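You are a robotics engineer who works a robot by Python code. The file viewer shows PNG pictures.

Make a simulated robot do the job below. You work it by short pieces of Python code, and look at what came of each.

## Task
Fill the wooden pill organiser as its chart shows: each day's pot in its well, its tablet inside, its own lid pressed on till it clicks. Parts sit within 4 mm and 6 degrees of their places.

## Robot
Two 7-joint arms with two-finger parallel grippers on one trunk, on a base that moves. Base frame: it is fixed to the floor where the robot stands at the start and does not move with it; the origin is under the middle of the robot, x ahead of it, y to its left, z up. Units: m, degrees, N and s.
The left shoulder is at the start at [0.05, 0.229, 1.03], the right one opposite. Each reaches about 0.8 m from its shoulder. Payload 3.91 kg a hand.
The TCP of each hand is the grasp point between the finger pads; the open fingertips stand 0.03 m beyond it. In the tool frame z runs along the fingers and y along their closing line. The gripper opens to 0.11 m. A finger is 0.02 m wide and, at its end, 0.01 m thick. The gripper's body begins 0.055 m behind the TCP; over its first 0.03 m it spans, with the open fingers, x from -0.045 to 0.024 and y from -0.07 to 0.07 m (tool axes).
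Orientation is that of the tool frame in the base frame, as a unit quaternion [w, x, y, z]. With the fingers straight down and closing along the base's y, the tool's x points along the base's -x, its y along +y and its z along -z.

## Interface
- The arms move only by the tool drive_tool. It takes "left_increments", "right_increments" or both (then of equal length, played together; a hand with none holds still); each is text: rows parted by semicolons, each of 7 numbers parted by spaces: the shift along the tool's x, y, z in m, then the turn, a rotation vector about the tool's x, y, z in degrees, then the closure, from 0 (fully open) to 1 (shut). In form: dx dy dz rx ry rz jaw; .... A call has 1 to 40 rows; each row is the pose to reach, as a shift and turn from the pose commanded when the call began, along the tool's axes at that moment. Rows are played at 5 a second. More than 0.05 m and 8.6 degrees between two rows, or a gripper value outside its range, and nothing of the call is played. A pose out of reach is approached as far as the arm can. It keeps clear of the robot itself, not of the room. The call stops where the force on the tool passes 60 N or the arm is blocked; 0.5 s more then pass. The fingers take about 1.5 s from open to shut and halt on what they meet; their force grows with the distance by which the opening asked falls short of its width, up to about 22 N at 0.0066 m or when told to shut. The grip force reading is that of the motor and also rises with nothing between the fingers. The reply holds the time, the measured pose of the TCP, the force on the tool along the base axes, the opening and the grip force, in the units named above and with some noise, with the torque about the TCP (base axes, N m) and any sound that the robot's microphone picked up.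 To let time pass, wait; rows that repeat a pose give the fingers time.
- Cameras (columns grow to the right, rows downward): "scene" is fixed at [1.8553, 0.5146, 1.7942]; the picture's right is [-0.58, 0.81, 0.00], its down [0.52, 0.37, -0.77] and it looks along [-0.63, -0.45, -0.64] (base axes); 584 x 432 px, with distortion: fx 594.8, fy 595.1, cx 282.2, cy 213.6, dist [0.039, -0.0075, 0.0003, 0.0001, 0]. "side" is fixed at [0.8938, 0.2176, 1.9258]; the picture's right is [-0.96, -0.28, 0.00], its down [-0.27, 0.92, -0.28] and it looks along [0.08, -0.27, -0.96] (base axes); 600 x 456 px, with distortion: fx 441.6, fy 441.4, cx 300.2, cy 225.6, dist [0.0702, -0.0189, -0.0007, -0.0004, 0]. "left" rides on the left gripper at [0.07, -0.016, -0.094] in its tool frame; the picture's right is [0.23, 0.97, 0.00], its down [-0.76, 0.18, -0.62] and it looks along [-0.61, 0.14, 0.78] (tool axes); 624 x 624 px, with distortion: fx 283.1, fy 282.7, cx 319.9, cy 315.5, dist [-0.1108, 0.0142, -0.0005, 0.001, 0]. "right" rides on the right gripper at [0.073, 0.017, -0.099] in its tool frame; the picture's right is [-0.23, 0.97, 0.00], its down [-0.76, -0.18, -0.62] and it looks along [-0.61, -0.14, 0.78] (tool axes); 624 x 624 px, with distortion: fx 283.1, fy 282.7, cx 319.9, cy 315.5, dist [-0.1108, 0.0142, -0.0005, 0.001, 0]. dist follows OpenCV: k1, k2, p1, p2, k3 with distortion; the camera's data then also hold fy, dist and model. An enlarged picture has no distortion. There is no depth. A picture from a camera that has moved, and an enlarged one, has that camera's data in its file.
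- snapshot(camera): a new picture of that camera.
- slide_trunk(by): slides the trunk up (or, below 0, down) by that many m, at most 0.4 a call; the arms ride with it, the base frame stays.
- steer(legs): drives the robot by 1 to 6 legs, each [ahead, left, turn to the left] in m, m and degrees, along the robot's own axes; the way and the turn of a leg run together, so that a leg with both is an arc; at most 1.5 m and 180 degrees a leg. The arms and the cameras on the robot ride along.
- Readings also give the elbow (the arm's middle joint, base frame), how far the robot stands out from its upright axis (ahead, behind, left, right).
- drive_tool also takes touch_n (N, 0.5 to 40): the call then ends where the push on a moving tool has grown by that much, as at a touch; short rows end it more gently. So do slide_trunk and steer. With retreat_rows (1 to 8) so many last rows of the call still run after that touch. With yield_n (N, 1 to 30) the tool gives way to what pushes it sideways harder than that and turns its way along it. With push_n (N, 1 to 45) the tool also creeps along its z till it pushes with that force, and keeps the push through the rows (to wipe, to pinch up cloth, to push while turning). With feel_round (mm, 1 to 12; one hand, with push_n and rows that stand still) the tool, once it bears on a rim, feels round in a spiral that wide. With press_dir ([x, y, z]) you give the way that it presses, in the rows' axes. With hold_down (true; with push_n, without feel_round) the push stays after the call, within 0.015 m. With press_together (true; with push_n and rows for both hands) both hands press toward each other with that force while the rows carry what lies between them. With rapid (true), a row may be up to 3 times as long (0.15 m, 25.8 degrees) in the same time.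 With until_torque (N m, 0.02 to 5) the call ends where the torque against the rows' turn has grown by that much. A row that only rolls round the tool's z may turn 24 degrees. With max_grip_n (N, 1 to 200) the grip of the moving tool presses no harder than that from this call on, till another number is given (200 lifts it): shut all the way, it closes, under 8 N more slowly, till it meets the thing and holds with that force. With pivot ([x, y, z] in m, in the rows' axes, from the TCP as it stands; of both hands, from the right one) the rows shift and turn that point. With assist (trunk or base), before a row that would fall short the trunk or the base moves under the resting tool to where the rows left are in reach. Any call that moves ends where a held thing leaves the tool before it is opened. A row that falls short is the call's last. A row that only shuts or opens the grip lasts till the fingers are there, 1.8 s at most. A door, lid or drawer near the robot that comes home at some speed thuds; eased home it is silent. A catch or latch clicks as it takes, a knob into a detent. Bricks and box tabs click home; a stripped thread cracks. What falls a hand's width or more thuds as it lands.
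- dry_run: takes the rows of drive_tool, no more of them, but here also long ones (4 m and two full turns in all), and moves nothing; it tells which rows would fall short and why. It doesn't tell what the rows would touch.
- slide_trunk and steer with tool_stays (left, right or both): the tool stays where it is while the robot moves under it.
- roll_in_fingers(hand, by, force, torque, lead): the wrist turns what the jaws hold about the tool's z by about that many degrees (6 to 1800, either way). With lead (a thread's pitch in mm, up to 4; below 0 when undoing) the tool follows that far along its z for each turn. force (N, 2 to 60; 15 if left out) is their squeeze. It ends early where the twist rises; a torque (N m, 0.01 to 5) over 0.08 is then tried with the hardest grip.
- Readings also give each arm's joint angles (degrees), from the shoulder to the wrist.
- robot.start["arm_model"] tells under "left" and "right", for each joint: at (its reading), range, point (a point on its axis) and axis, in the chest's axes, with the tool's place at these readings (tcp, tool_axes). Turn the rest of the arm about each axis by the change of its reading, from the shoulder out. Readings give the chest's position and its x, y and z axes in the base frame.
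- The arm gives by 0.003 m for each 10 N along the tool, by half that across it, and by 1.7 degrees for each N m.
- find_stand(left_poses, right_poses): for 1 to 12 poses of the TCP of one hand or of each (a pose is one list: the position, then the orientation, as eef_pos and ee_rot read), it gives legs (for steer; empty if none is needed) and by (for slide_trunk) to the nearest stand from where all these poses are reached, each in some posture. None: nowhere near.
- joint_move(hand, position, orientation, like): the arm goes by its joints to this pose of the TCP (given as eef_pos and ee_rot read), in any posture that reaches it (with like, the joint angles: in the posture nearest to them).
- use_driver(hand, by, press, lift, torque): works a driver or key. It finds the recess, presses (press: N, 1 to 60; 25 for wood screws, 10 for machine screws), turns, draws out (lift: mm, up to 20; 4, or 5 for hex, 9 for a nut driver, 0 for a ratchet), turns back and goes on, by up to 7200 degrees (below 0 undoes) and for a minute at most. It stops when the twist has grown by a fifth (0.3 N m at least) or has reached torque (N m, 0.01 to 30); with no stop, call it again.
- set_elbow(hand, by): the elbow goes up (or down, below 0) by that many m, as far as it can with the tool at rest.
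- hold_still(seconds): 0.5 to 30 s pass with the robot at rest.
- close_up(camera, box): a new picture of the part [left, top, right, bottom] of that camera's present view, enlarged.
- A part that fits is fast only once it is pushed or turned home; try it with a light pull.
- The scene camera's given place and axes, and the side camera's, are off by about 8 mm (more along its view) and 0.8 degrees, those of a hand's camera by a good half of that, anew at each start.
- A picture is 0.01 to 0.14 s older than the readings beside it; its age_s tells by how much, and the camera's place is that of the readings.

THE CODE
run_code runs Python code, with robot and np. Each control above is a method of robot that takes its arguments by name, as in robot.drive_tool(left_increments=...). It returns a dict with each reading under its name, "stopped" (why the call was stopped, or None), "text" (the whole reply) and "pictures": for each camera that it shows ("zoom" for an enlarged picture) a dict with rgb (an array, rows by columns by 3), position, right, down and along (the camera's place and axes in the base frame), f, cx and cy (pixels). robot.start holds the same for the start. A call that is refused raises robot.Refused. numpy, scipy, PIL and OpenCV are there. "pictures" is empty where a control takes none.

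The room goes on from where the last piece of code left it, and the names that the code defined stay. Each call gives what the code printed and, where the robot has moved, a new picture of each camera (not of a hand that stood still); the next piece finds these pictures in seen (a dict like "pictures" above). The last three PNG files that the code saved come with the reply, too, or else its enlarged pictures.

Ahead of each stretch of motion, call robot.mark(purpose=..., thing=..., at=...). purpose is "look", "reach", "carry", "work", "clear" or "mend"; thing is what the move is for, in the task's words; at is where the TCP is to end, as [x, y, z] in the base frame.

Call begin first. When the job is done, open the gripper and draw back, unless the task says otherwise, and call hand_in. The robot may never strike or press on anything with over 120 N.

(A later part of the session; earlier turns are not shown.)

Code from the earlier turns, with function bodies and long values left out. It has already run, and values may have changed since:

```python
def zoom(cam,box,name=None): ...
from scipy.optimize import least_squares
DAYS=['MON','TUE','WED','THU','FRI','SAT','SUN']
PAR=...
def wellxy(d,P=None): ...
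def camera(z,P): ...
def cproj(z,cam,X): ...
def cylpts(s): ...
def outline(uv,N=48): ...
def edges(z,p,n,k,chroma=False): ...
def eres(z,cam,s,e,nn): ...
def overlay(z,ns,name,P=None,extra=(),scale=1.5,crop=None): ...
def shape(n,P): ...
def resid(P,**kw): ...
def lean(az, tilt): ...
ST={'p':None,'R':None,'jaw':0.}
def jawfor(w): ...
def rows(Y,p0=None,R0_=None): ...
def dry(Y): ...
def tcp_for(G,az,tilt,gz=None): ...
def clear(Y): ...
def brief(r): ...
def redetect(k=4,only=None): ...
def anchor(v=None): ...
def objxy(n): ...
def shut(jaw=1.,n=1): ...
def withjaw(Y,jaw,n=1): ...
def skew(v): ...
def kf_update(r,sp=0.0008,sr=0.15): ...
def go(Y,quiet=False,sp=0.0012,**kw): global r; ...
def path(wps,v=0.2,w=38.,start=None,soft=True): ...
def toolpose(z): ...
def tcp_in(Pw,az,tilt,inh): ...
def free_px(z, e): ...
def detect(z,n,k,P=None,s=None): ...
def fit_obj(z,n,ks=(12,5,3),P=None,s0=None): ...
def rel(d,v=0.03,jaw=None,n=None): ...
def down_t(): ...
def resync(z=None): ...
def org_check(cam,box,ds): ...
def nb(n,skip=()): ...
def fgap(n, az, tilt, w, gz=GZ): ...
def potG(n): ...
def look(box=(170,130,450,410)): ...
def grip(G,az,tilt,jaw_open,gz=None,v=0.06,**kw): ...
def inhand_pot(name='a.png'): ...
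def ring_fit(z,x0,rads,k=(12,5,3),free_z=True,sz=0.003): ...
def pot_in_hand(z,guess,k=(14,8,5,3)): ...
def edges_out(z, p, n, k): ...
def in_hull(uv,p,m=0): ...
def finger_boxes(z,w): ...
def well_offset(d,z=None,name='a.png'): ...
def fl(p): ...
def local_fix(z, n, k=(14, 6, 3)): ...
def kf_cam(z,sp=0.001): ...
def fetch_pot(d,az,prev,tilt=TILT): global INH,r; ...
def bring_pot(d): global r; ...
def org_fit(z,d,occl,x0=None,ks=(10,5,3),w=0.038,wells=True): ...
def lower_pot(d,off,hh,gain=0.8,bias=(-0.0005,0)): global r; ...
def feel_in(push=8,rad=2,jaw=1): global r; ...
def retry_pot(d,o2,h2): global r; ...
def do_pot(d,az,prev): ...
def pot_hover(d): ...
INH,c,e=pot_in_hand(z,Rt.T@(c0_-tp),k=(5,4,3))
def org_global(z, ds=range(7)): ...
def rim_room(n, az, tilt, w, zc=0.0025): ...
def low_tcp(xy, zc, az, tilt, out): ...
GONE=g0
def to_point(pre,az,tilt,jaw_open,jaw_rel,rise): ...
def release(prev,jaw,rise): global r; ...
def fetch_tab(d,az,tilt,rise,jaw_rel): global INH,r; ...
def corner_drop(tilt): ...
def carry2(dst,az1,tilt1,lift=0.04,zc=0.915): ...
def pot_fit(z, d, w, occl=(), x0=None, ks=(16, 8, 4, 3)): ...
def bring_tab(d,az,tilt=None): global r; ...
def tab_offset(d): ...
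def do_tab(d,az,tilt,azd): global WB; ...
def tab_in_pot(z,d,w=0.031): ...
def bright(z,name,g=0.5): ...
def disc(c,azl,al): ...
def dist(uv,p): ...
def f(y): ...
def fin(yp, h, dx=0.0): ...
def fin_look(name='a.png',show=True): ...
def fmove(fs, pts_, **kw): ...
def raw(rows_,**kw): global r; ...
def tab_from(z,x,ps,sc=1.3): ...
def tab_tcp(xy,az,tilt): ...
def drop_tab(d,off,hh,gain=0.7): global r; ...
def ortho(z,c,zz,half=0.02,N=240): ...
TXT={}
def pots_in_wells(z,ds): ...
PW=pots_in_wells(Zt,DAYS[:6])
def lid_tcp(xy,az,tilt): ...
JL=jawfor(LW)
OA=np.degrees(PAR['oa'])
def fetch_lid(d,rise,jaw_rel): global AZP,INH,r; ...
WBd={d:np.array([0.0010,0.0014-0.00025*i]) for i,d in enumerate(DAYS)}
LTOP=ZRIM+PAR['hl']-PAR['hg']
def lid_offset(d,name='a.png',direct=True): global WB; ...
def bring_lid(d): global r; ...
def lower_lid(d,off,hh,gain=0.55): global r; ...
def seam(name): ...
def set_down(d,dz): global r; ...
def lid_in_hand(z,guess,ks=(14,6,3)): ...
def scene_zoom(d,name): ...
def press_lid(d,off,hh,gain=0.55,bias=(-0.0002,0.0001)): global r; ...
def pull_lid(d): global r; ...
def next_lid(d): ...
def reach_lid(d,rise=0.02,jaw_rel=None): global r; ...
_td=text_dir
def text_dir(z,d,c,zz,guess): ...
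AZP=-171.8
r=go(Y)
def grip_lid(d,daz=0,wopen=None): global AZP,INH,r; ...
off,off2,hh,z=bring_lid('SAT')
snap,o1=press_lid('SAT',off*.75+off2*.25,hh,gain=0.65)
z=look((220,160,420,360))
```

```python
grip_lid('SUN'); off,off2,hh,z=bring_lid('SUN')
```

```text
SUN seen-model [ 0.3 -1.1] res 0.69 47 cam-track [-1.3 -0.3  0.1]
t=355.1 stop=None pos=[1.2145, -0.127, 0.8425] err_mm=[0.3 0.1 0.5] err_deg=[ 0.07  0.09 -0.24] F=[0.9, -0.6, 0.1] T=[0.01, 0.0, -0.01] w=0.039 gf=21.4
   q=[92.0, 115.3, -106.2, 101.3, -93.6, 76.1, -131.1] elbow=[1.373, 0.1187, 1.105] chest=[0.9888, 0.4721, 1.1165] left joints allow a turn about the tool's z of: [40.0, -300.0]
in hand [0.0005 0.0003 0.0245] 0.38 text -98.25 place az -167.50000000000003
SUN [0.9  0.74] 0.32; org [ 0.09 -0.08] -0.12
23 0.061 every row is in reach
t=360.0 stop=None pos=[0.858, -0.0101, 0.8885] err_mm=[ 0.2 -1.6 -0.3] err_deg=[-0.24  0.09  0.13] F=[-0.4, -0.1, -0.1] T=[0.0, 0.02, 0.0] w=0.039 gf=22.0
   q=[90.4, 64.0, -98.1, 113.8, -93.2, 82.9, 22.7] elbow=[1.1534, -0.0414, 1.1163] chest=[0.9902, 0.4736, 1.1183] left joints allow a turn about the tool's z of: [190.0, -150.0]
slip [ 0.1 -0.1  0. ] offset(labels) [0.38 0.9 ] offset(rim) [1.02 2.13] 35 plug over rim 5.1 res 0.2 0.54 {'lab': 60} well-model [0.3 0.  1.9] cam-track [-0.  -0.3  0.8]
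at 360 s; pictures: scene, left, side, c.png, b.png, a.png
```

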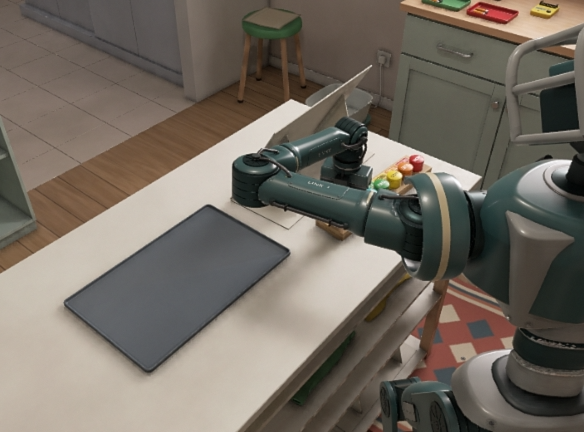

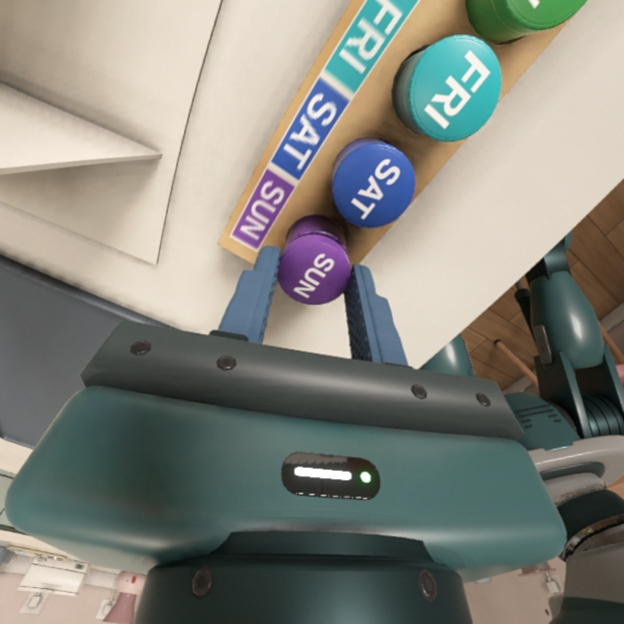

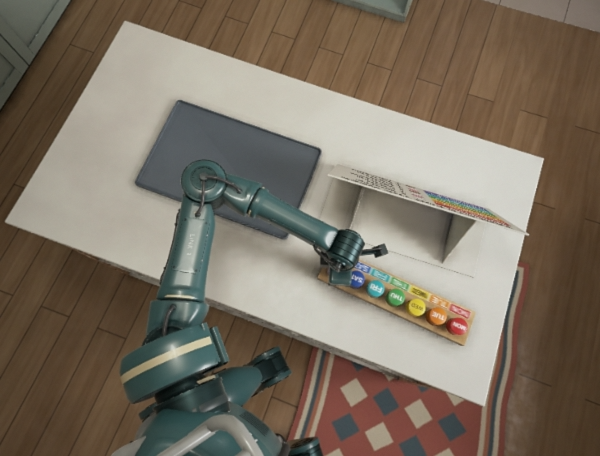

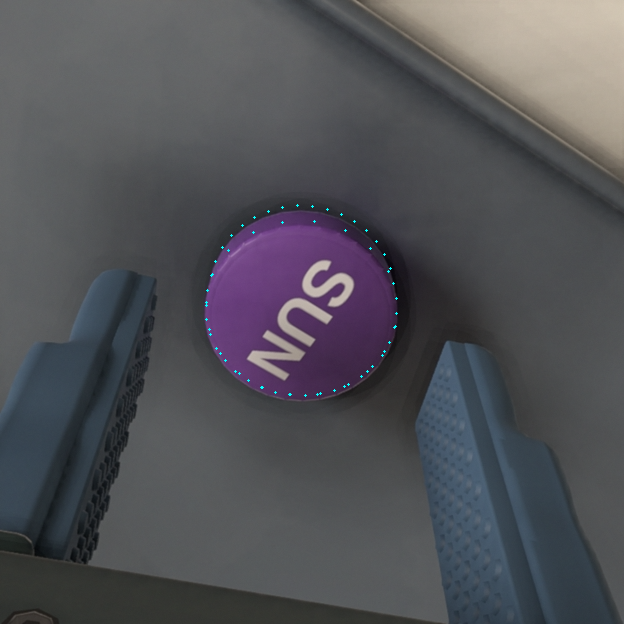

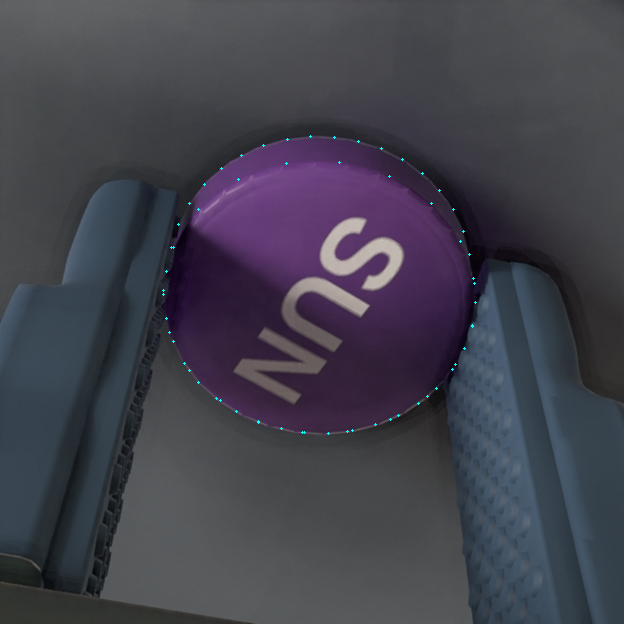

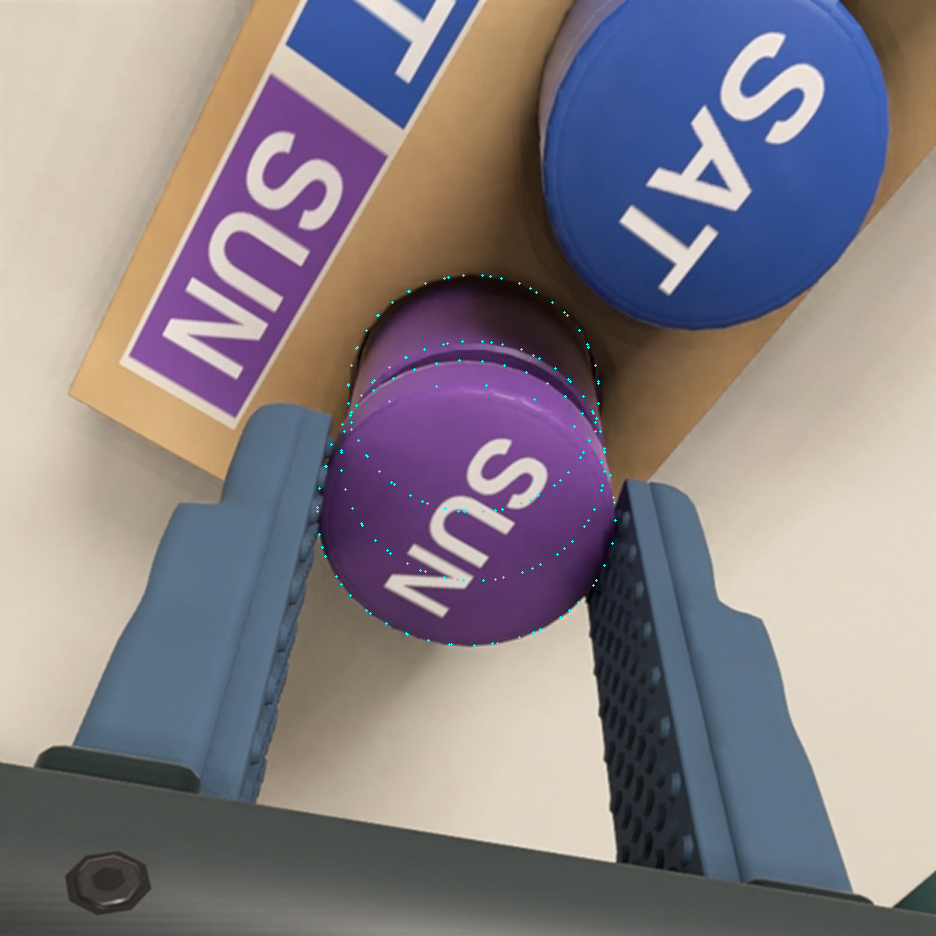

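```python
snap,o1=press_lid('SUN',off*.75+off2*.25,hh,gain=0.55); print(snap)
if snap: o2=pull_lid('SUN')
```

```text
t=362.0 stop=stopped in row 7 (left hand): the force on the tool changed by as much as was asked; the commanded pose now lies on the row's line, as far along as the tool got pos=[0.8567, -0.007, 0.8796] err_mm=[-1.2  1.1  8. ] err_deg=[-0.24  0.09  0.13] F=[0.4, -0.3, 0.4] T=[0.01, 0.0, 0.0] w=0.039 gf=22.3
   q=[89.3, 63.8, -98.3, 113.8, -94.2, 82.0, 23.0] elbow=[1.1541, -0.0425, 1.1137] chest=[0.9902, 0.4737, 1.1183] left joints allow a turn about the tool's z of: [190.0, -150.0] heard: snap stopped in row 7 (left hand): the force on the tool changed by as much as was asked; the commanded pose now lies on the row's line, as far along as the tool got
slip [-0.1  0.1 -0. ] offset(labels) [ 0.29 -0.66] offset(rim) [ 0.29 -0.66] 0 plug over rim -3.5 res 0.29 0.52 {'lab': 55} well-model [ 1.  -0.3  0.4] cam-track [ 1.  -0.7  0. ]
True
t=362.9 stop=None pos=[0.8564, -0.0075, 0.8826] err_mm=[-0.9 -0.1 -1. ] err_deg=[ 0.37 -0.19  0.13] F=[-1.0, -2.2, -1.0] T=[-0.08, 0.02, -0.02] w=0.039 gf=21.7
   q=[89.5, 63.7, -98.0, 113.4, -93.3, 82.4, 22.6] elbow=[1.1548, -0.0413, 1.1165] chest=[0.9901, 0.4734, 1.1183] left joints allow a turn about the tool's z of: [190.0, -150.0]
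slip [-0.1  0.2  0. ] offset(labels) [ 0.86 -0.5 ] offset(rim) [ 0.86 -0.5 ] 0 plug over rim -0.5 res 0.35 0.5 {'lab': 58} well-model [ 0.8 -0.1  1.4] cam-track [ 0.2 -0.7 -0. ]
at 363 s; pictures: scene, left, side, a.png, b.png
```

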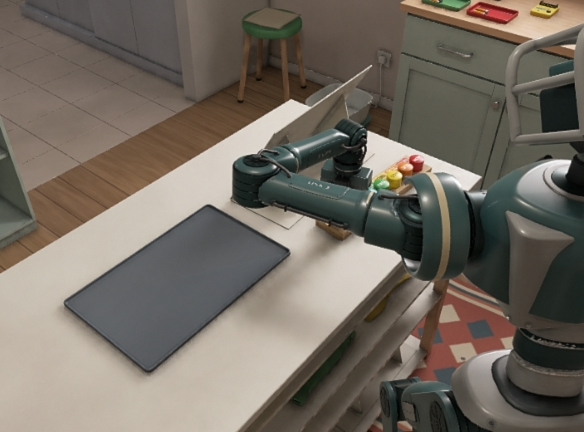

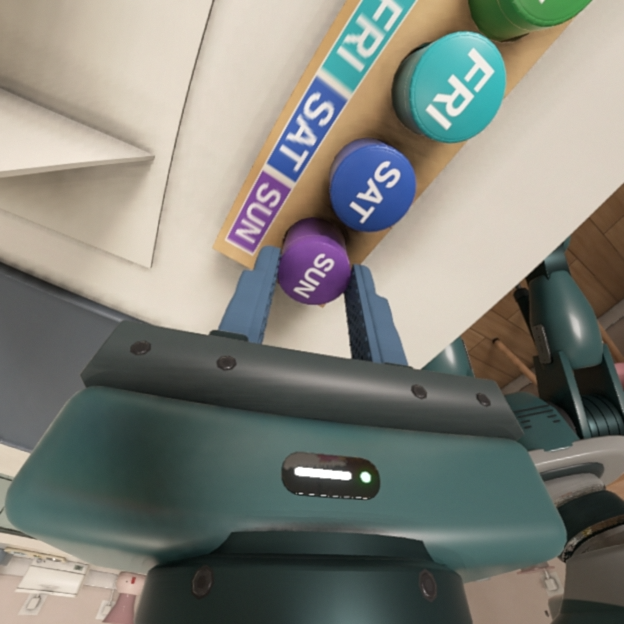

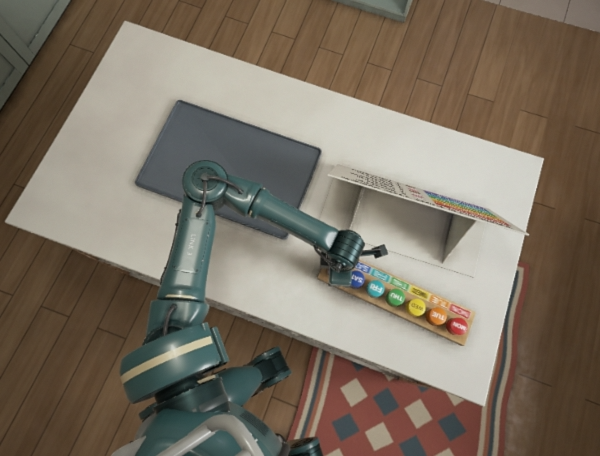

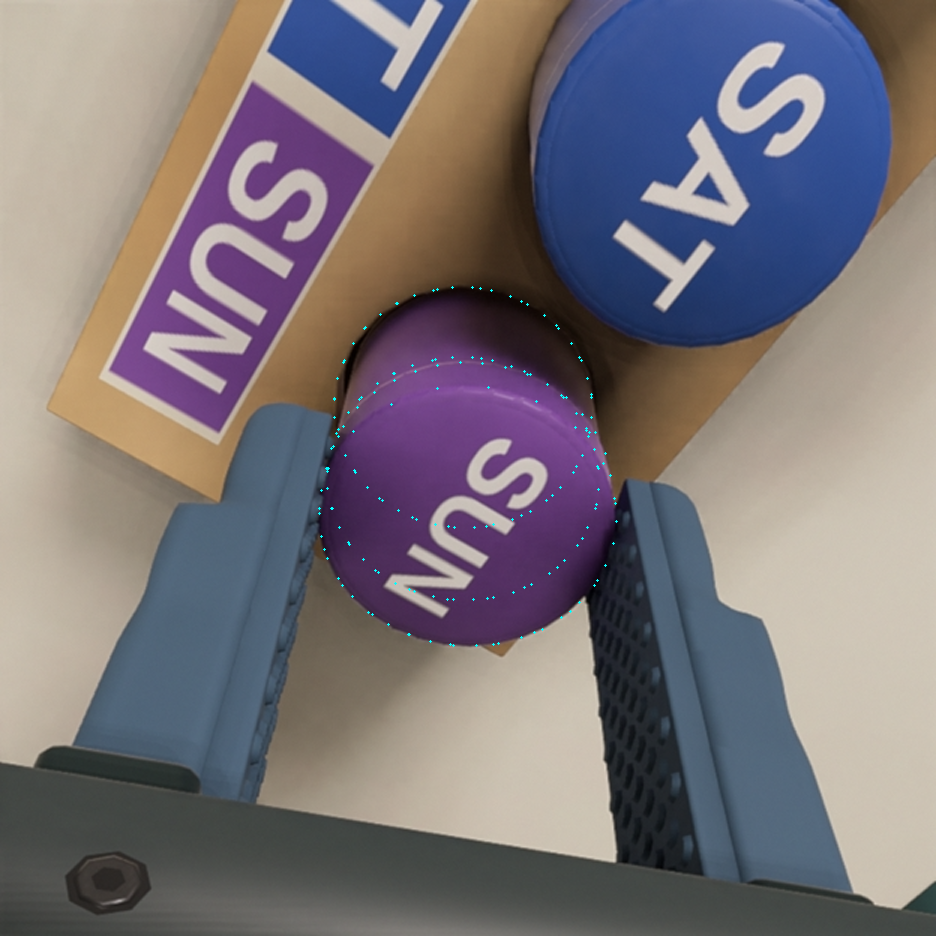

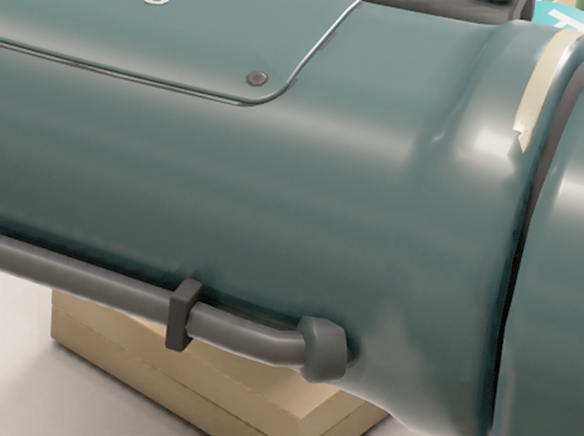

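```python
set_down('SUN',o2[2]-o1[2]+0.0005)
p=ST['p'].copy();E=np.array([1.12,-0.02,1.0])
Y=path([(p+[0.004,0,0.045],ST['az'],0,JL,0.15),(E,-175,0,0.)]);t=dry(Y);print(len(Y),clear(Y),t);assert t=='every row is in reach'
robot.mark(purpose='clear',thing='pill organiser',at=fl(E))
r=go(Y)
zoom('side',[310,235,480,360],'a.png');zoom('scene',[310,145,440,245],'b.png')
```

```text
t=363.7 stop=None pos=[0.8571, -0.0085, 0.8807] err_mm=[ 0.1 -0.5  1.5] err_deg=[ 0.48 -0.18  0.13] F=[0.5, -0.7, 0.0] T=[-0.07, -0.03, 0.01] w=0.039 gf=21.4
   q=[89.2, 63.6, -98.1, 113.2, -93.5, 82.1, 22.5] elbow=[1.1527, -0.0438, 1.1125] chest=[0.9901, 0.4735, 1.1183] left joints allow a turn about the tool's z of: [190.0, -150.0]
12 0.06724146297330358 every row is in reach
t=367.3 stop=None pos=[1.1226, -0.0197, 1.0006] err_mm=[2.6 0.3 0.6] err_deg=[-0.01  0.23  0.16] F=[0.1, 0.4, -1.0] T=[0.02, -0.02, -0.01] w=0.1074 gf=0.1
   q=[97.7, 116.4, -79.5, 129.8, -81.1, 105.4, -20.5] elbow=[1.3766, 0.1254, 1.1072] chest=[0.9896, 0.4727, 1.1197] left joints allow a turn about the tool's z of: [150.0, -190.0]
at 367 s; pictures: scene, left, side, a.png, b.png
```

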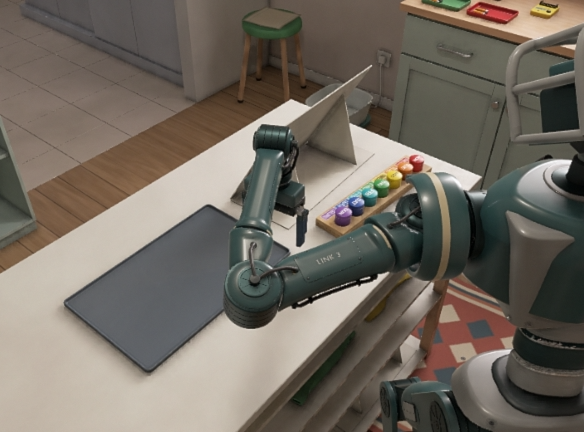

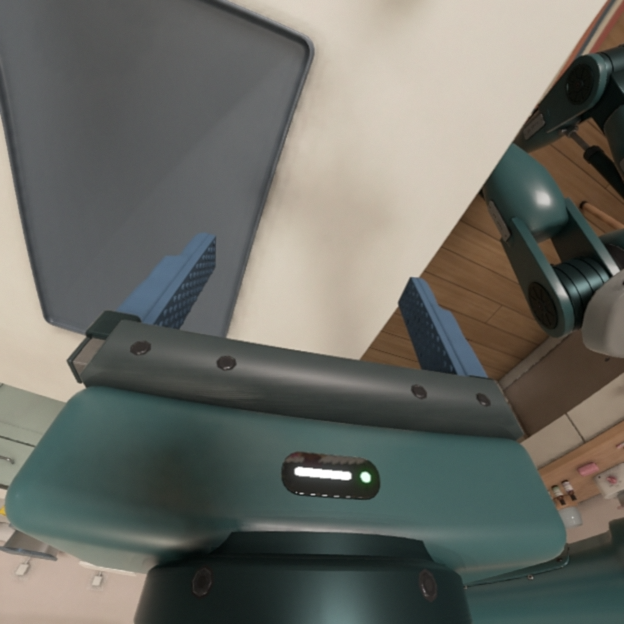

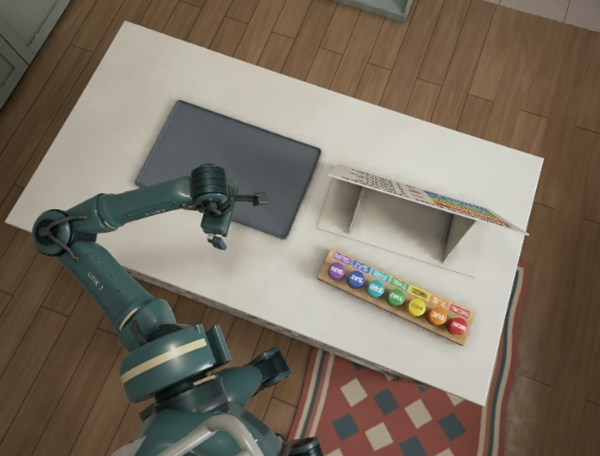

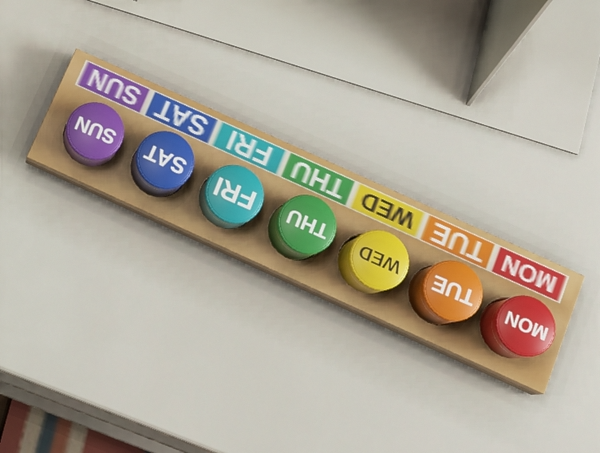

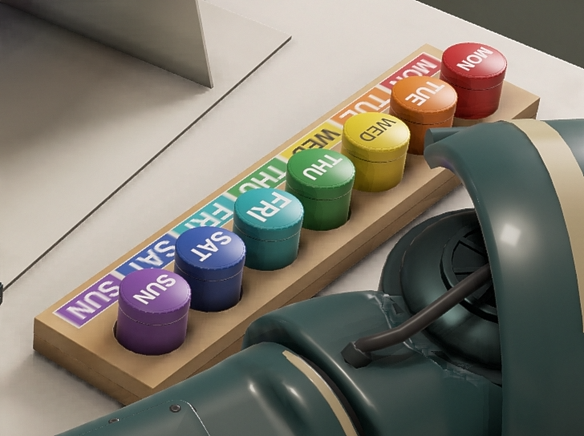

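```python
Zs=zoom('side',[310,235,480,360]);Zc=zoom('scene',[320,148,430,235])
res={}
for d in DAYS:
    x=np.r_[wellxy(d)+WBd[d],LTOP];obs=[]
    for k in (5,3):
        obs=[]
        for Z in (Zs,Zc):
            cam=camera(Z,PAR);s=(x[0],x[1],PAR['rp'],x[2]-0.012,x[2])
            p,nn=outline(cproj(Z,cam,cylpts(s)),100)
            m=np.ones(len(p),bool)
            for q in DAYS:
                if q!=d: m&=~in_hull(cproj(Z,cam,cylpts((*(wellxy(q)+WBd[q]),PAR['rp']+.0005,PAR['zw'],LTOP))),p,2)
            m&=~in_hull(cproj(Z,cam,cylpts((x[0],x[1],PAR['rp']-.001,PAR['zw'],x[2]-0.012))),p,1)
            e_,n2=edges(Z,p[m],nn[m],k);obs.append((Z,cam,e_,n2))
        f=lambda q:np.concatenate([eres(Z,cam,(q[0],q[1],PAR['rp'],q[2]-0.012,q[2]),e_,n2) for Z,cam,e_,n2 in obs])
        so=least_squares(f,x,loss='cauchy',x_scale=1e-3,diff_step=1e-5);x=so.x
    a,_=_td(Zs,d,x[:2],x[2],OA)
    print(d,'lid - well (mm)',np.round((x[:2]-wellxy(d)-WBd[d])*1000,1),'height err',round((x[2]-LTOP)*1000,1),'name vs label',round(a-OA,1),[len(o[2]) for o in obs],round(np.median(abs(so.fun)),2))
zoom('scene',[328,185,392,233],'a.png');zoom('scene',[368,150,432,198],'b.png')
```

```text
MON lid - well (mm) [-2.1 -0. ] height err -0.9 name vs label -1.0 [59, 60] 0.43
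TUE lid - well (mm) [-2.6 -1.5] height err -0.8 name vs label 1.0 [55, 31] 0.54
WED lid - well (mm) [-2.   0.6] height err 1.0 name vs label 0.2 [60, 28] 0.38
THU lid - well (mm) [-1.1 -1.1] height err 1.9 name vs label -0.5 [60, 35] 0.51
FRI lid - well (mm) [-1.   0.3] height err -0.6 name vs label -0.0 [60, 37] 0.37
SAT lid - well (mm) [-1.3 -1.3] height err -0.8 name vs label -0.0 [60, 38] 0.31
SUN lid - well (mm) [-1.2  0.6] height err -0.2 name vs label 1.0 [60, 37] 0.37
at 367 s; pictures: a.png, b.png
```

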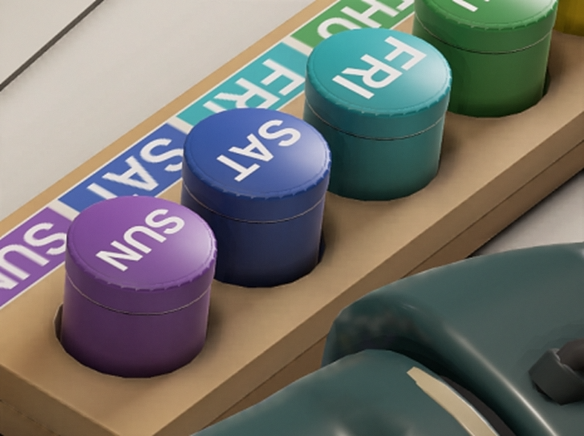

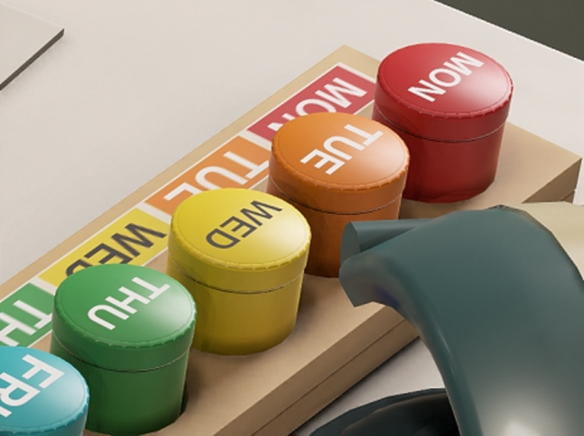

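```python
Zc=zoom('scene',[352,158,422,211]);Zs=zoom('side',[360,268,450,336])
def fitlid(d):
    x=np.r_[wellxy(d)+WBd[d]+[-.0012,0],LTOP-0.0006]
    for k in (6,4):
        obs=[]
        # side: the lid's outline; scene: the lid's far top edge only
        cam=camera(Zs,PAR);s=(x[0],x[1],PAR['rp'],x[2]-0.012,x[2])
        p,nn=outline(cproj(Zs,cam,cylpts(s)),100)
        m=~in_hull(cproj(Zs,cam,cylpts((x[0],x[1],PAR['rp']-.001,PAR['zw'],x[2]-0.012))),p,4)
        obs.append((Zs,cam,*edges(Zs,p[m],nn[m],k)))
        cam=camera(Zc,PAR);p,nn=outline(cproj(Zc,cam,cylpts(s)),160)
        m=~in_hull(cproj(Zc,cam,cylpts((x[0],x[1],PAR['rp']+.001,PAR['zw'],x[2]-0.012))),p,2)
        j=DAYS.index(d)+1;q=DAYS[j];m&=~in_hull(cproj(Zc,cam,cylpts((*(wellxy(q)+WBd[q]),PAR['rp']+.002,PAR['zw'],LTOP+.002))),p,2)
        obs.append((Zc,cam,*edges(Zc,p[m],nn[m],k)))
        f=lambda q:np.concatenate([eres(Z,cam,(q[0],q[1],PAR['rp'],q[2]-0.012,q[2]),e_,n2) for Z,cam,e_,n2 in obs])
        so=least_squares(f,x,loss='cauchy',x_scale=1e-3,diff_step=1e-5);x=so.x
    print(d,np.round((x[:2]-wellxy(d)-WBd[d])*1000,1),round((x[2]-LTOP)*1000,1),[len(o[2]) for o in obs],round(np.median(abs(so.fun)),2));return x
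X_={d:fitlid(d) for d in('TUE','WED','THU','FRI')}
ex=[(x[0],x[1],PAR['rp'],LTOP-.0006-.012,LTOP-.0006) for x in X_.values()]
overlay(Zc,[],'a.png',extra=ex,scale=1.7);overlay(Zs,[],'b.png',extra=ex,scale=1.7)
```

```text
TUE [-2.9 -1.3] -1.1 [48, 74] 0.45
WED [-2.6  0.4] -0.9 [49, 75] 0.48
THU [-1.7 -1.4] -0.7 [48, 74] 0.61
FRI [-1.2  0.4] -0.6 [47, 77] 0.55
at 367 s; pictures: a.png, b.png
```

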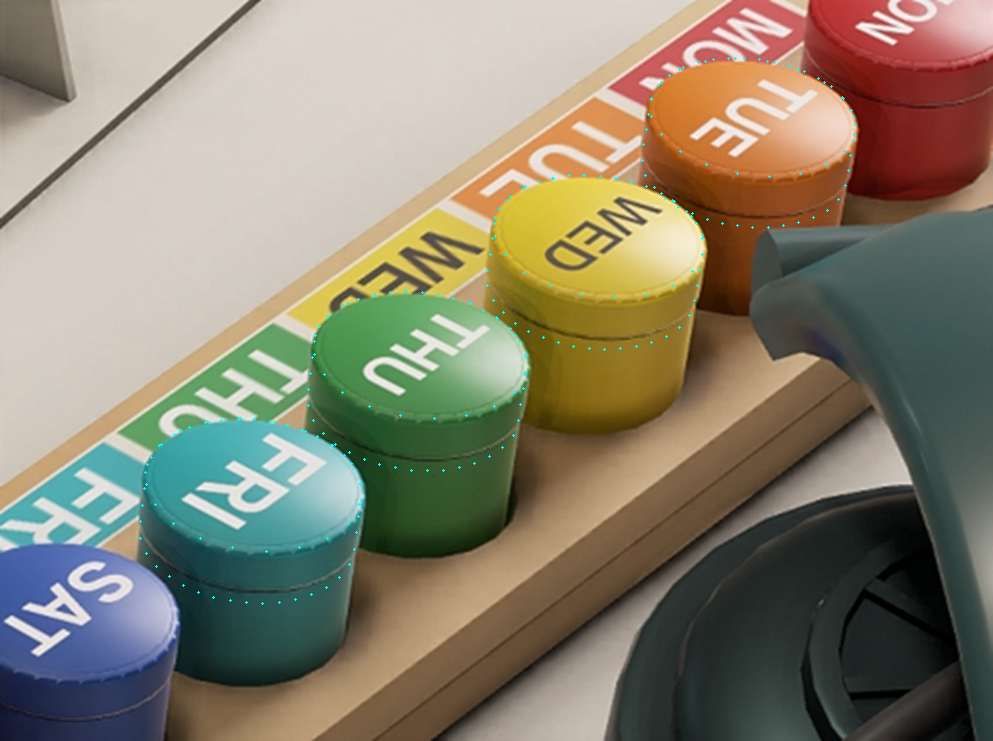

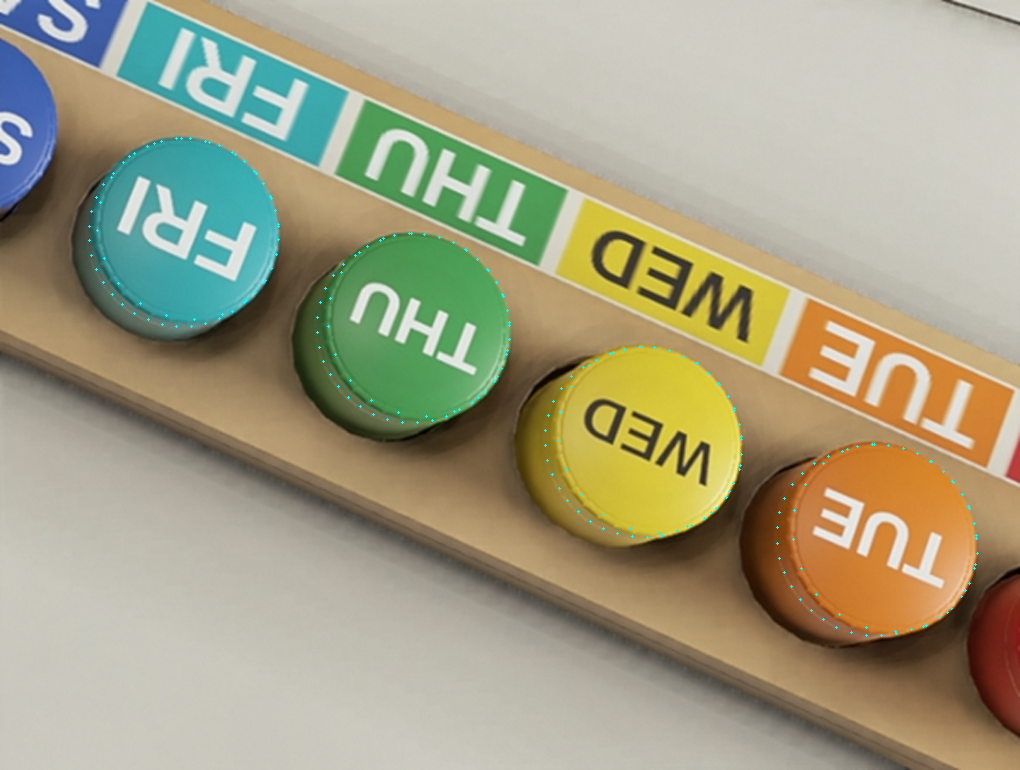

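Request:
hand_in()

```text
Handed in.
```

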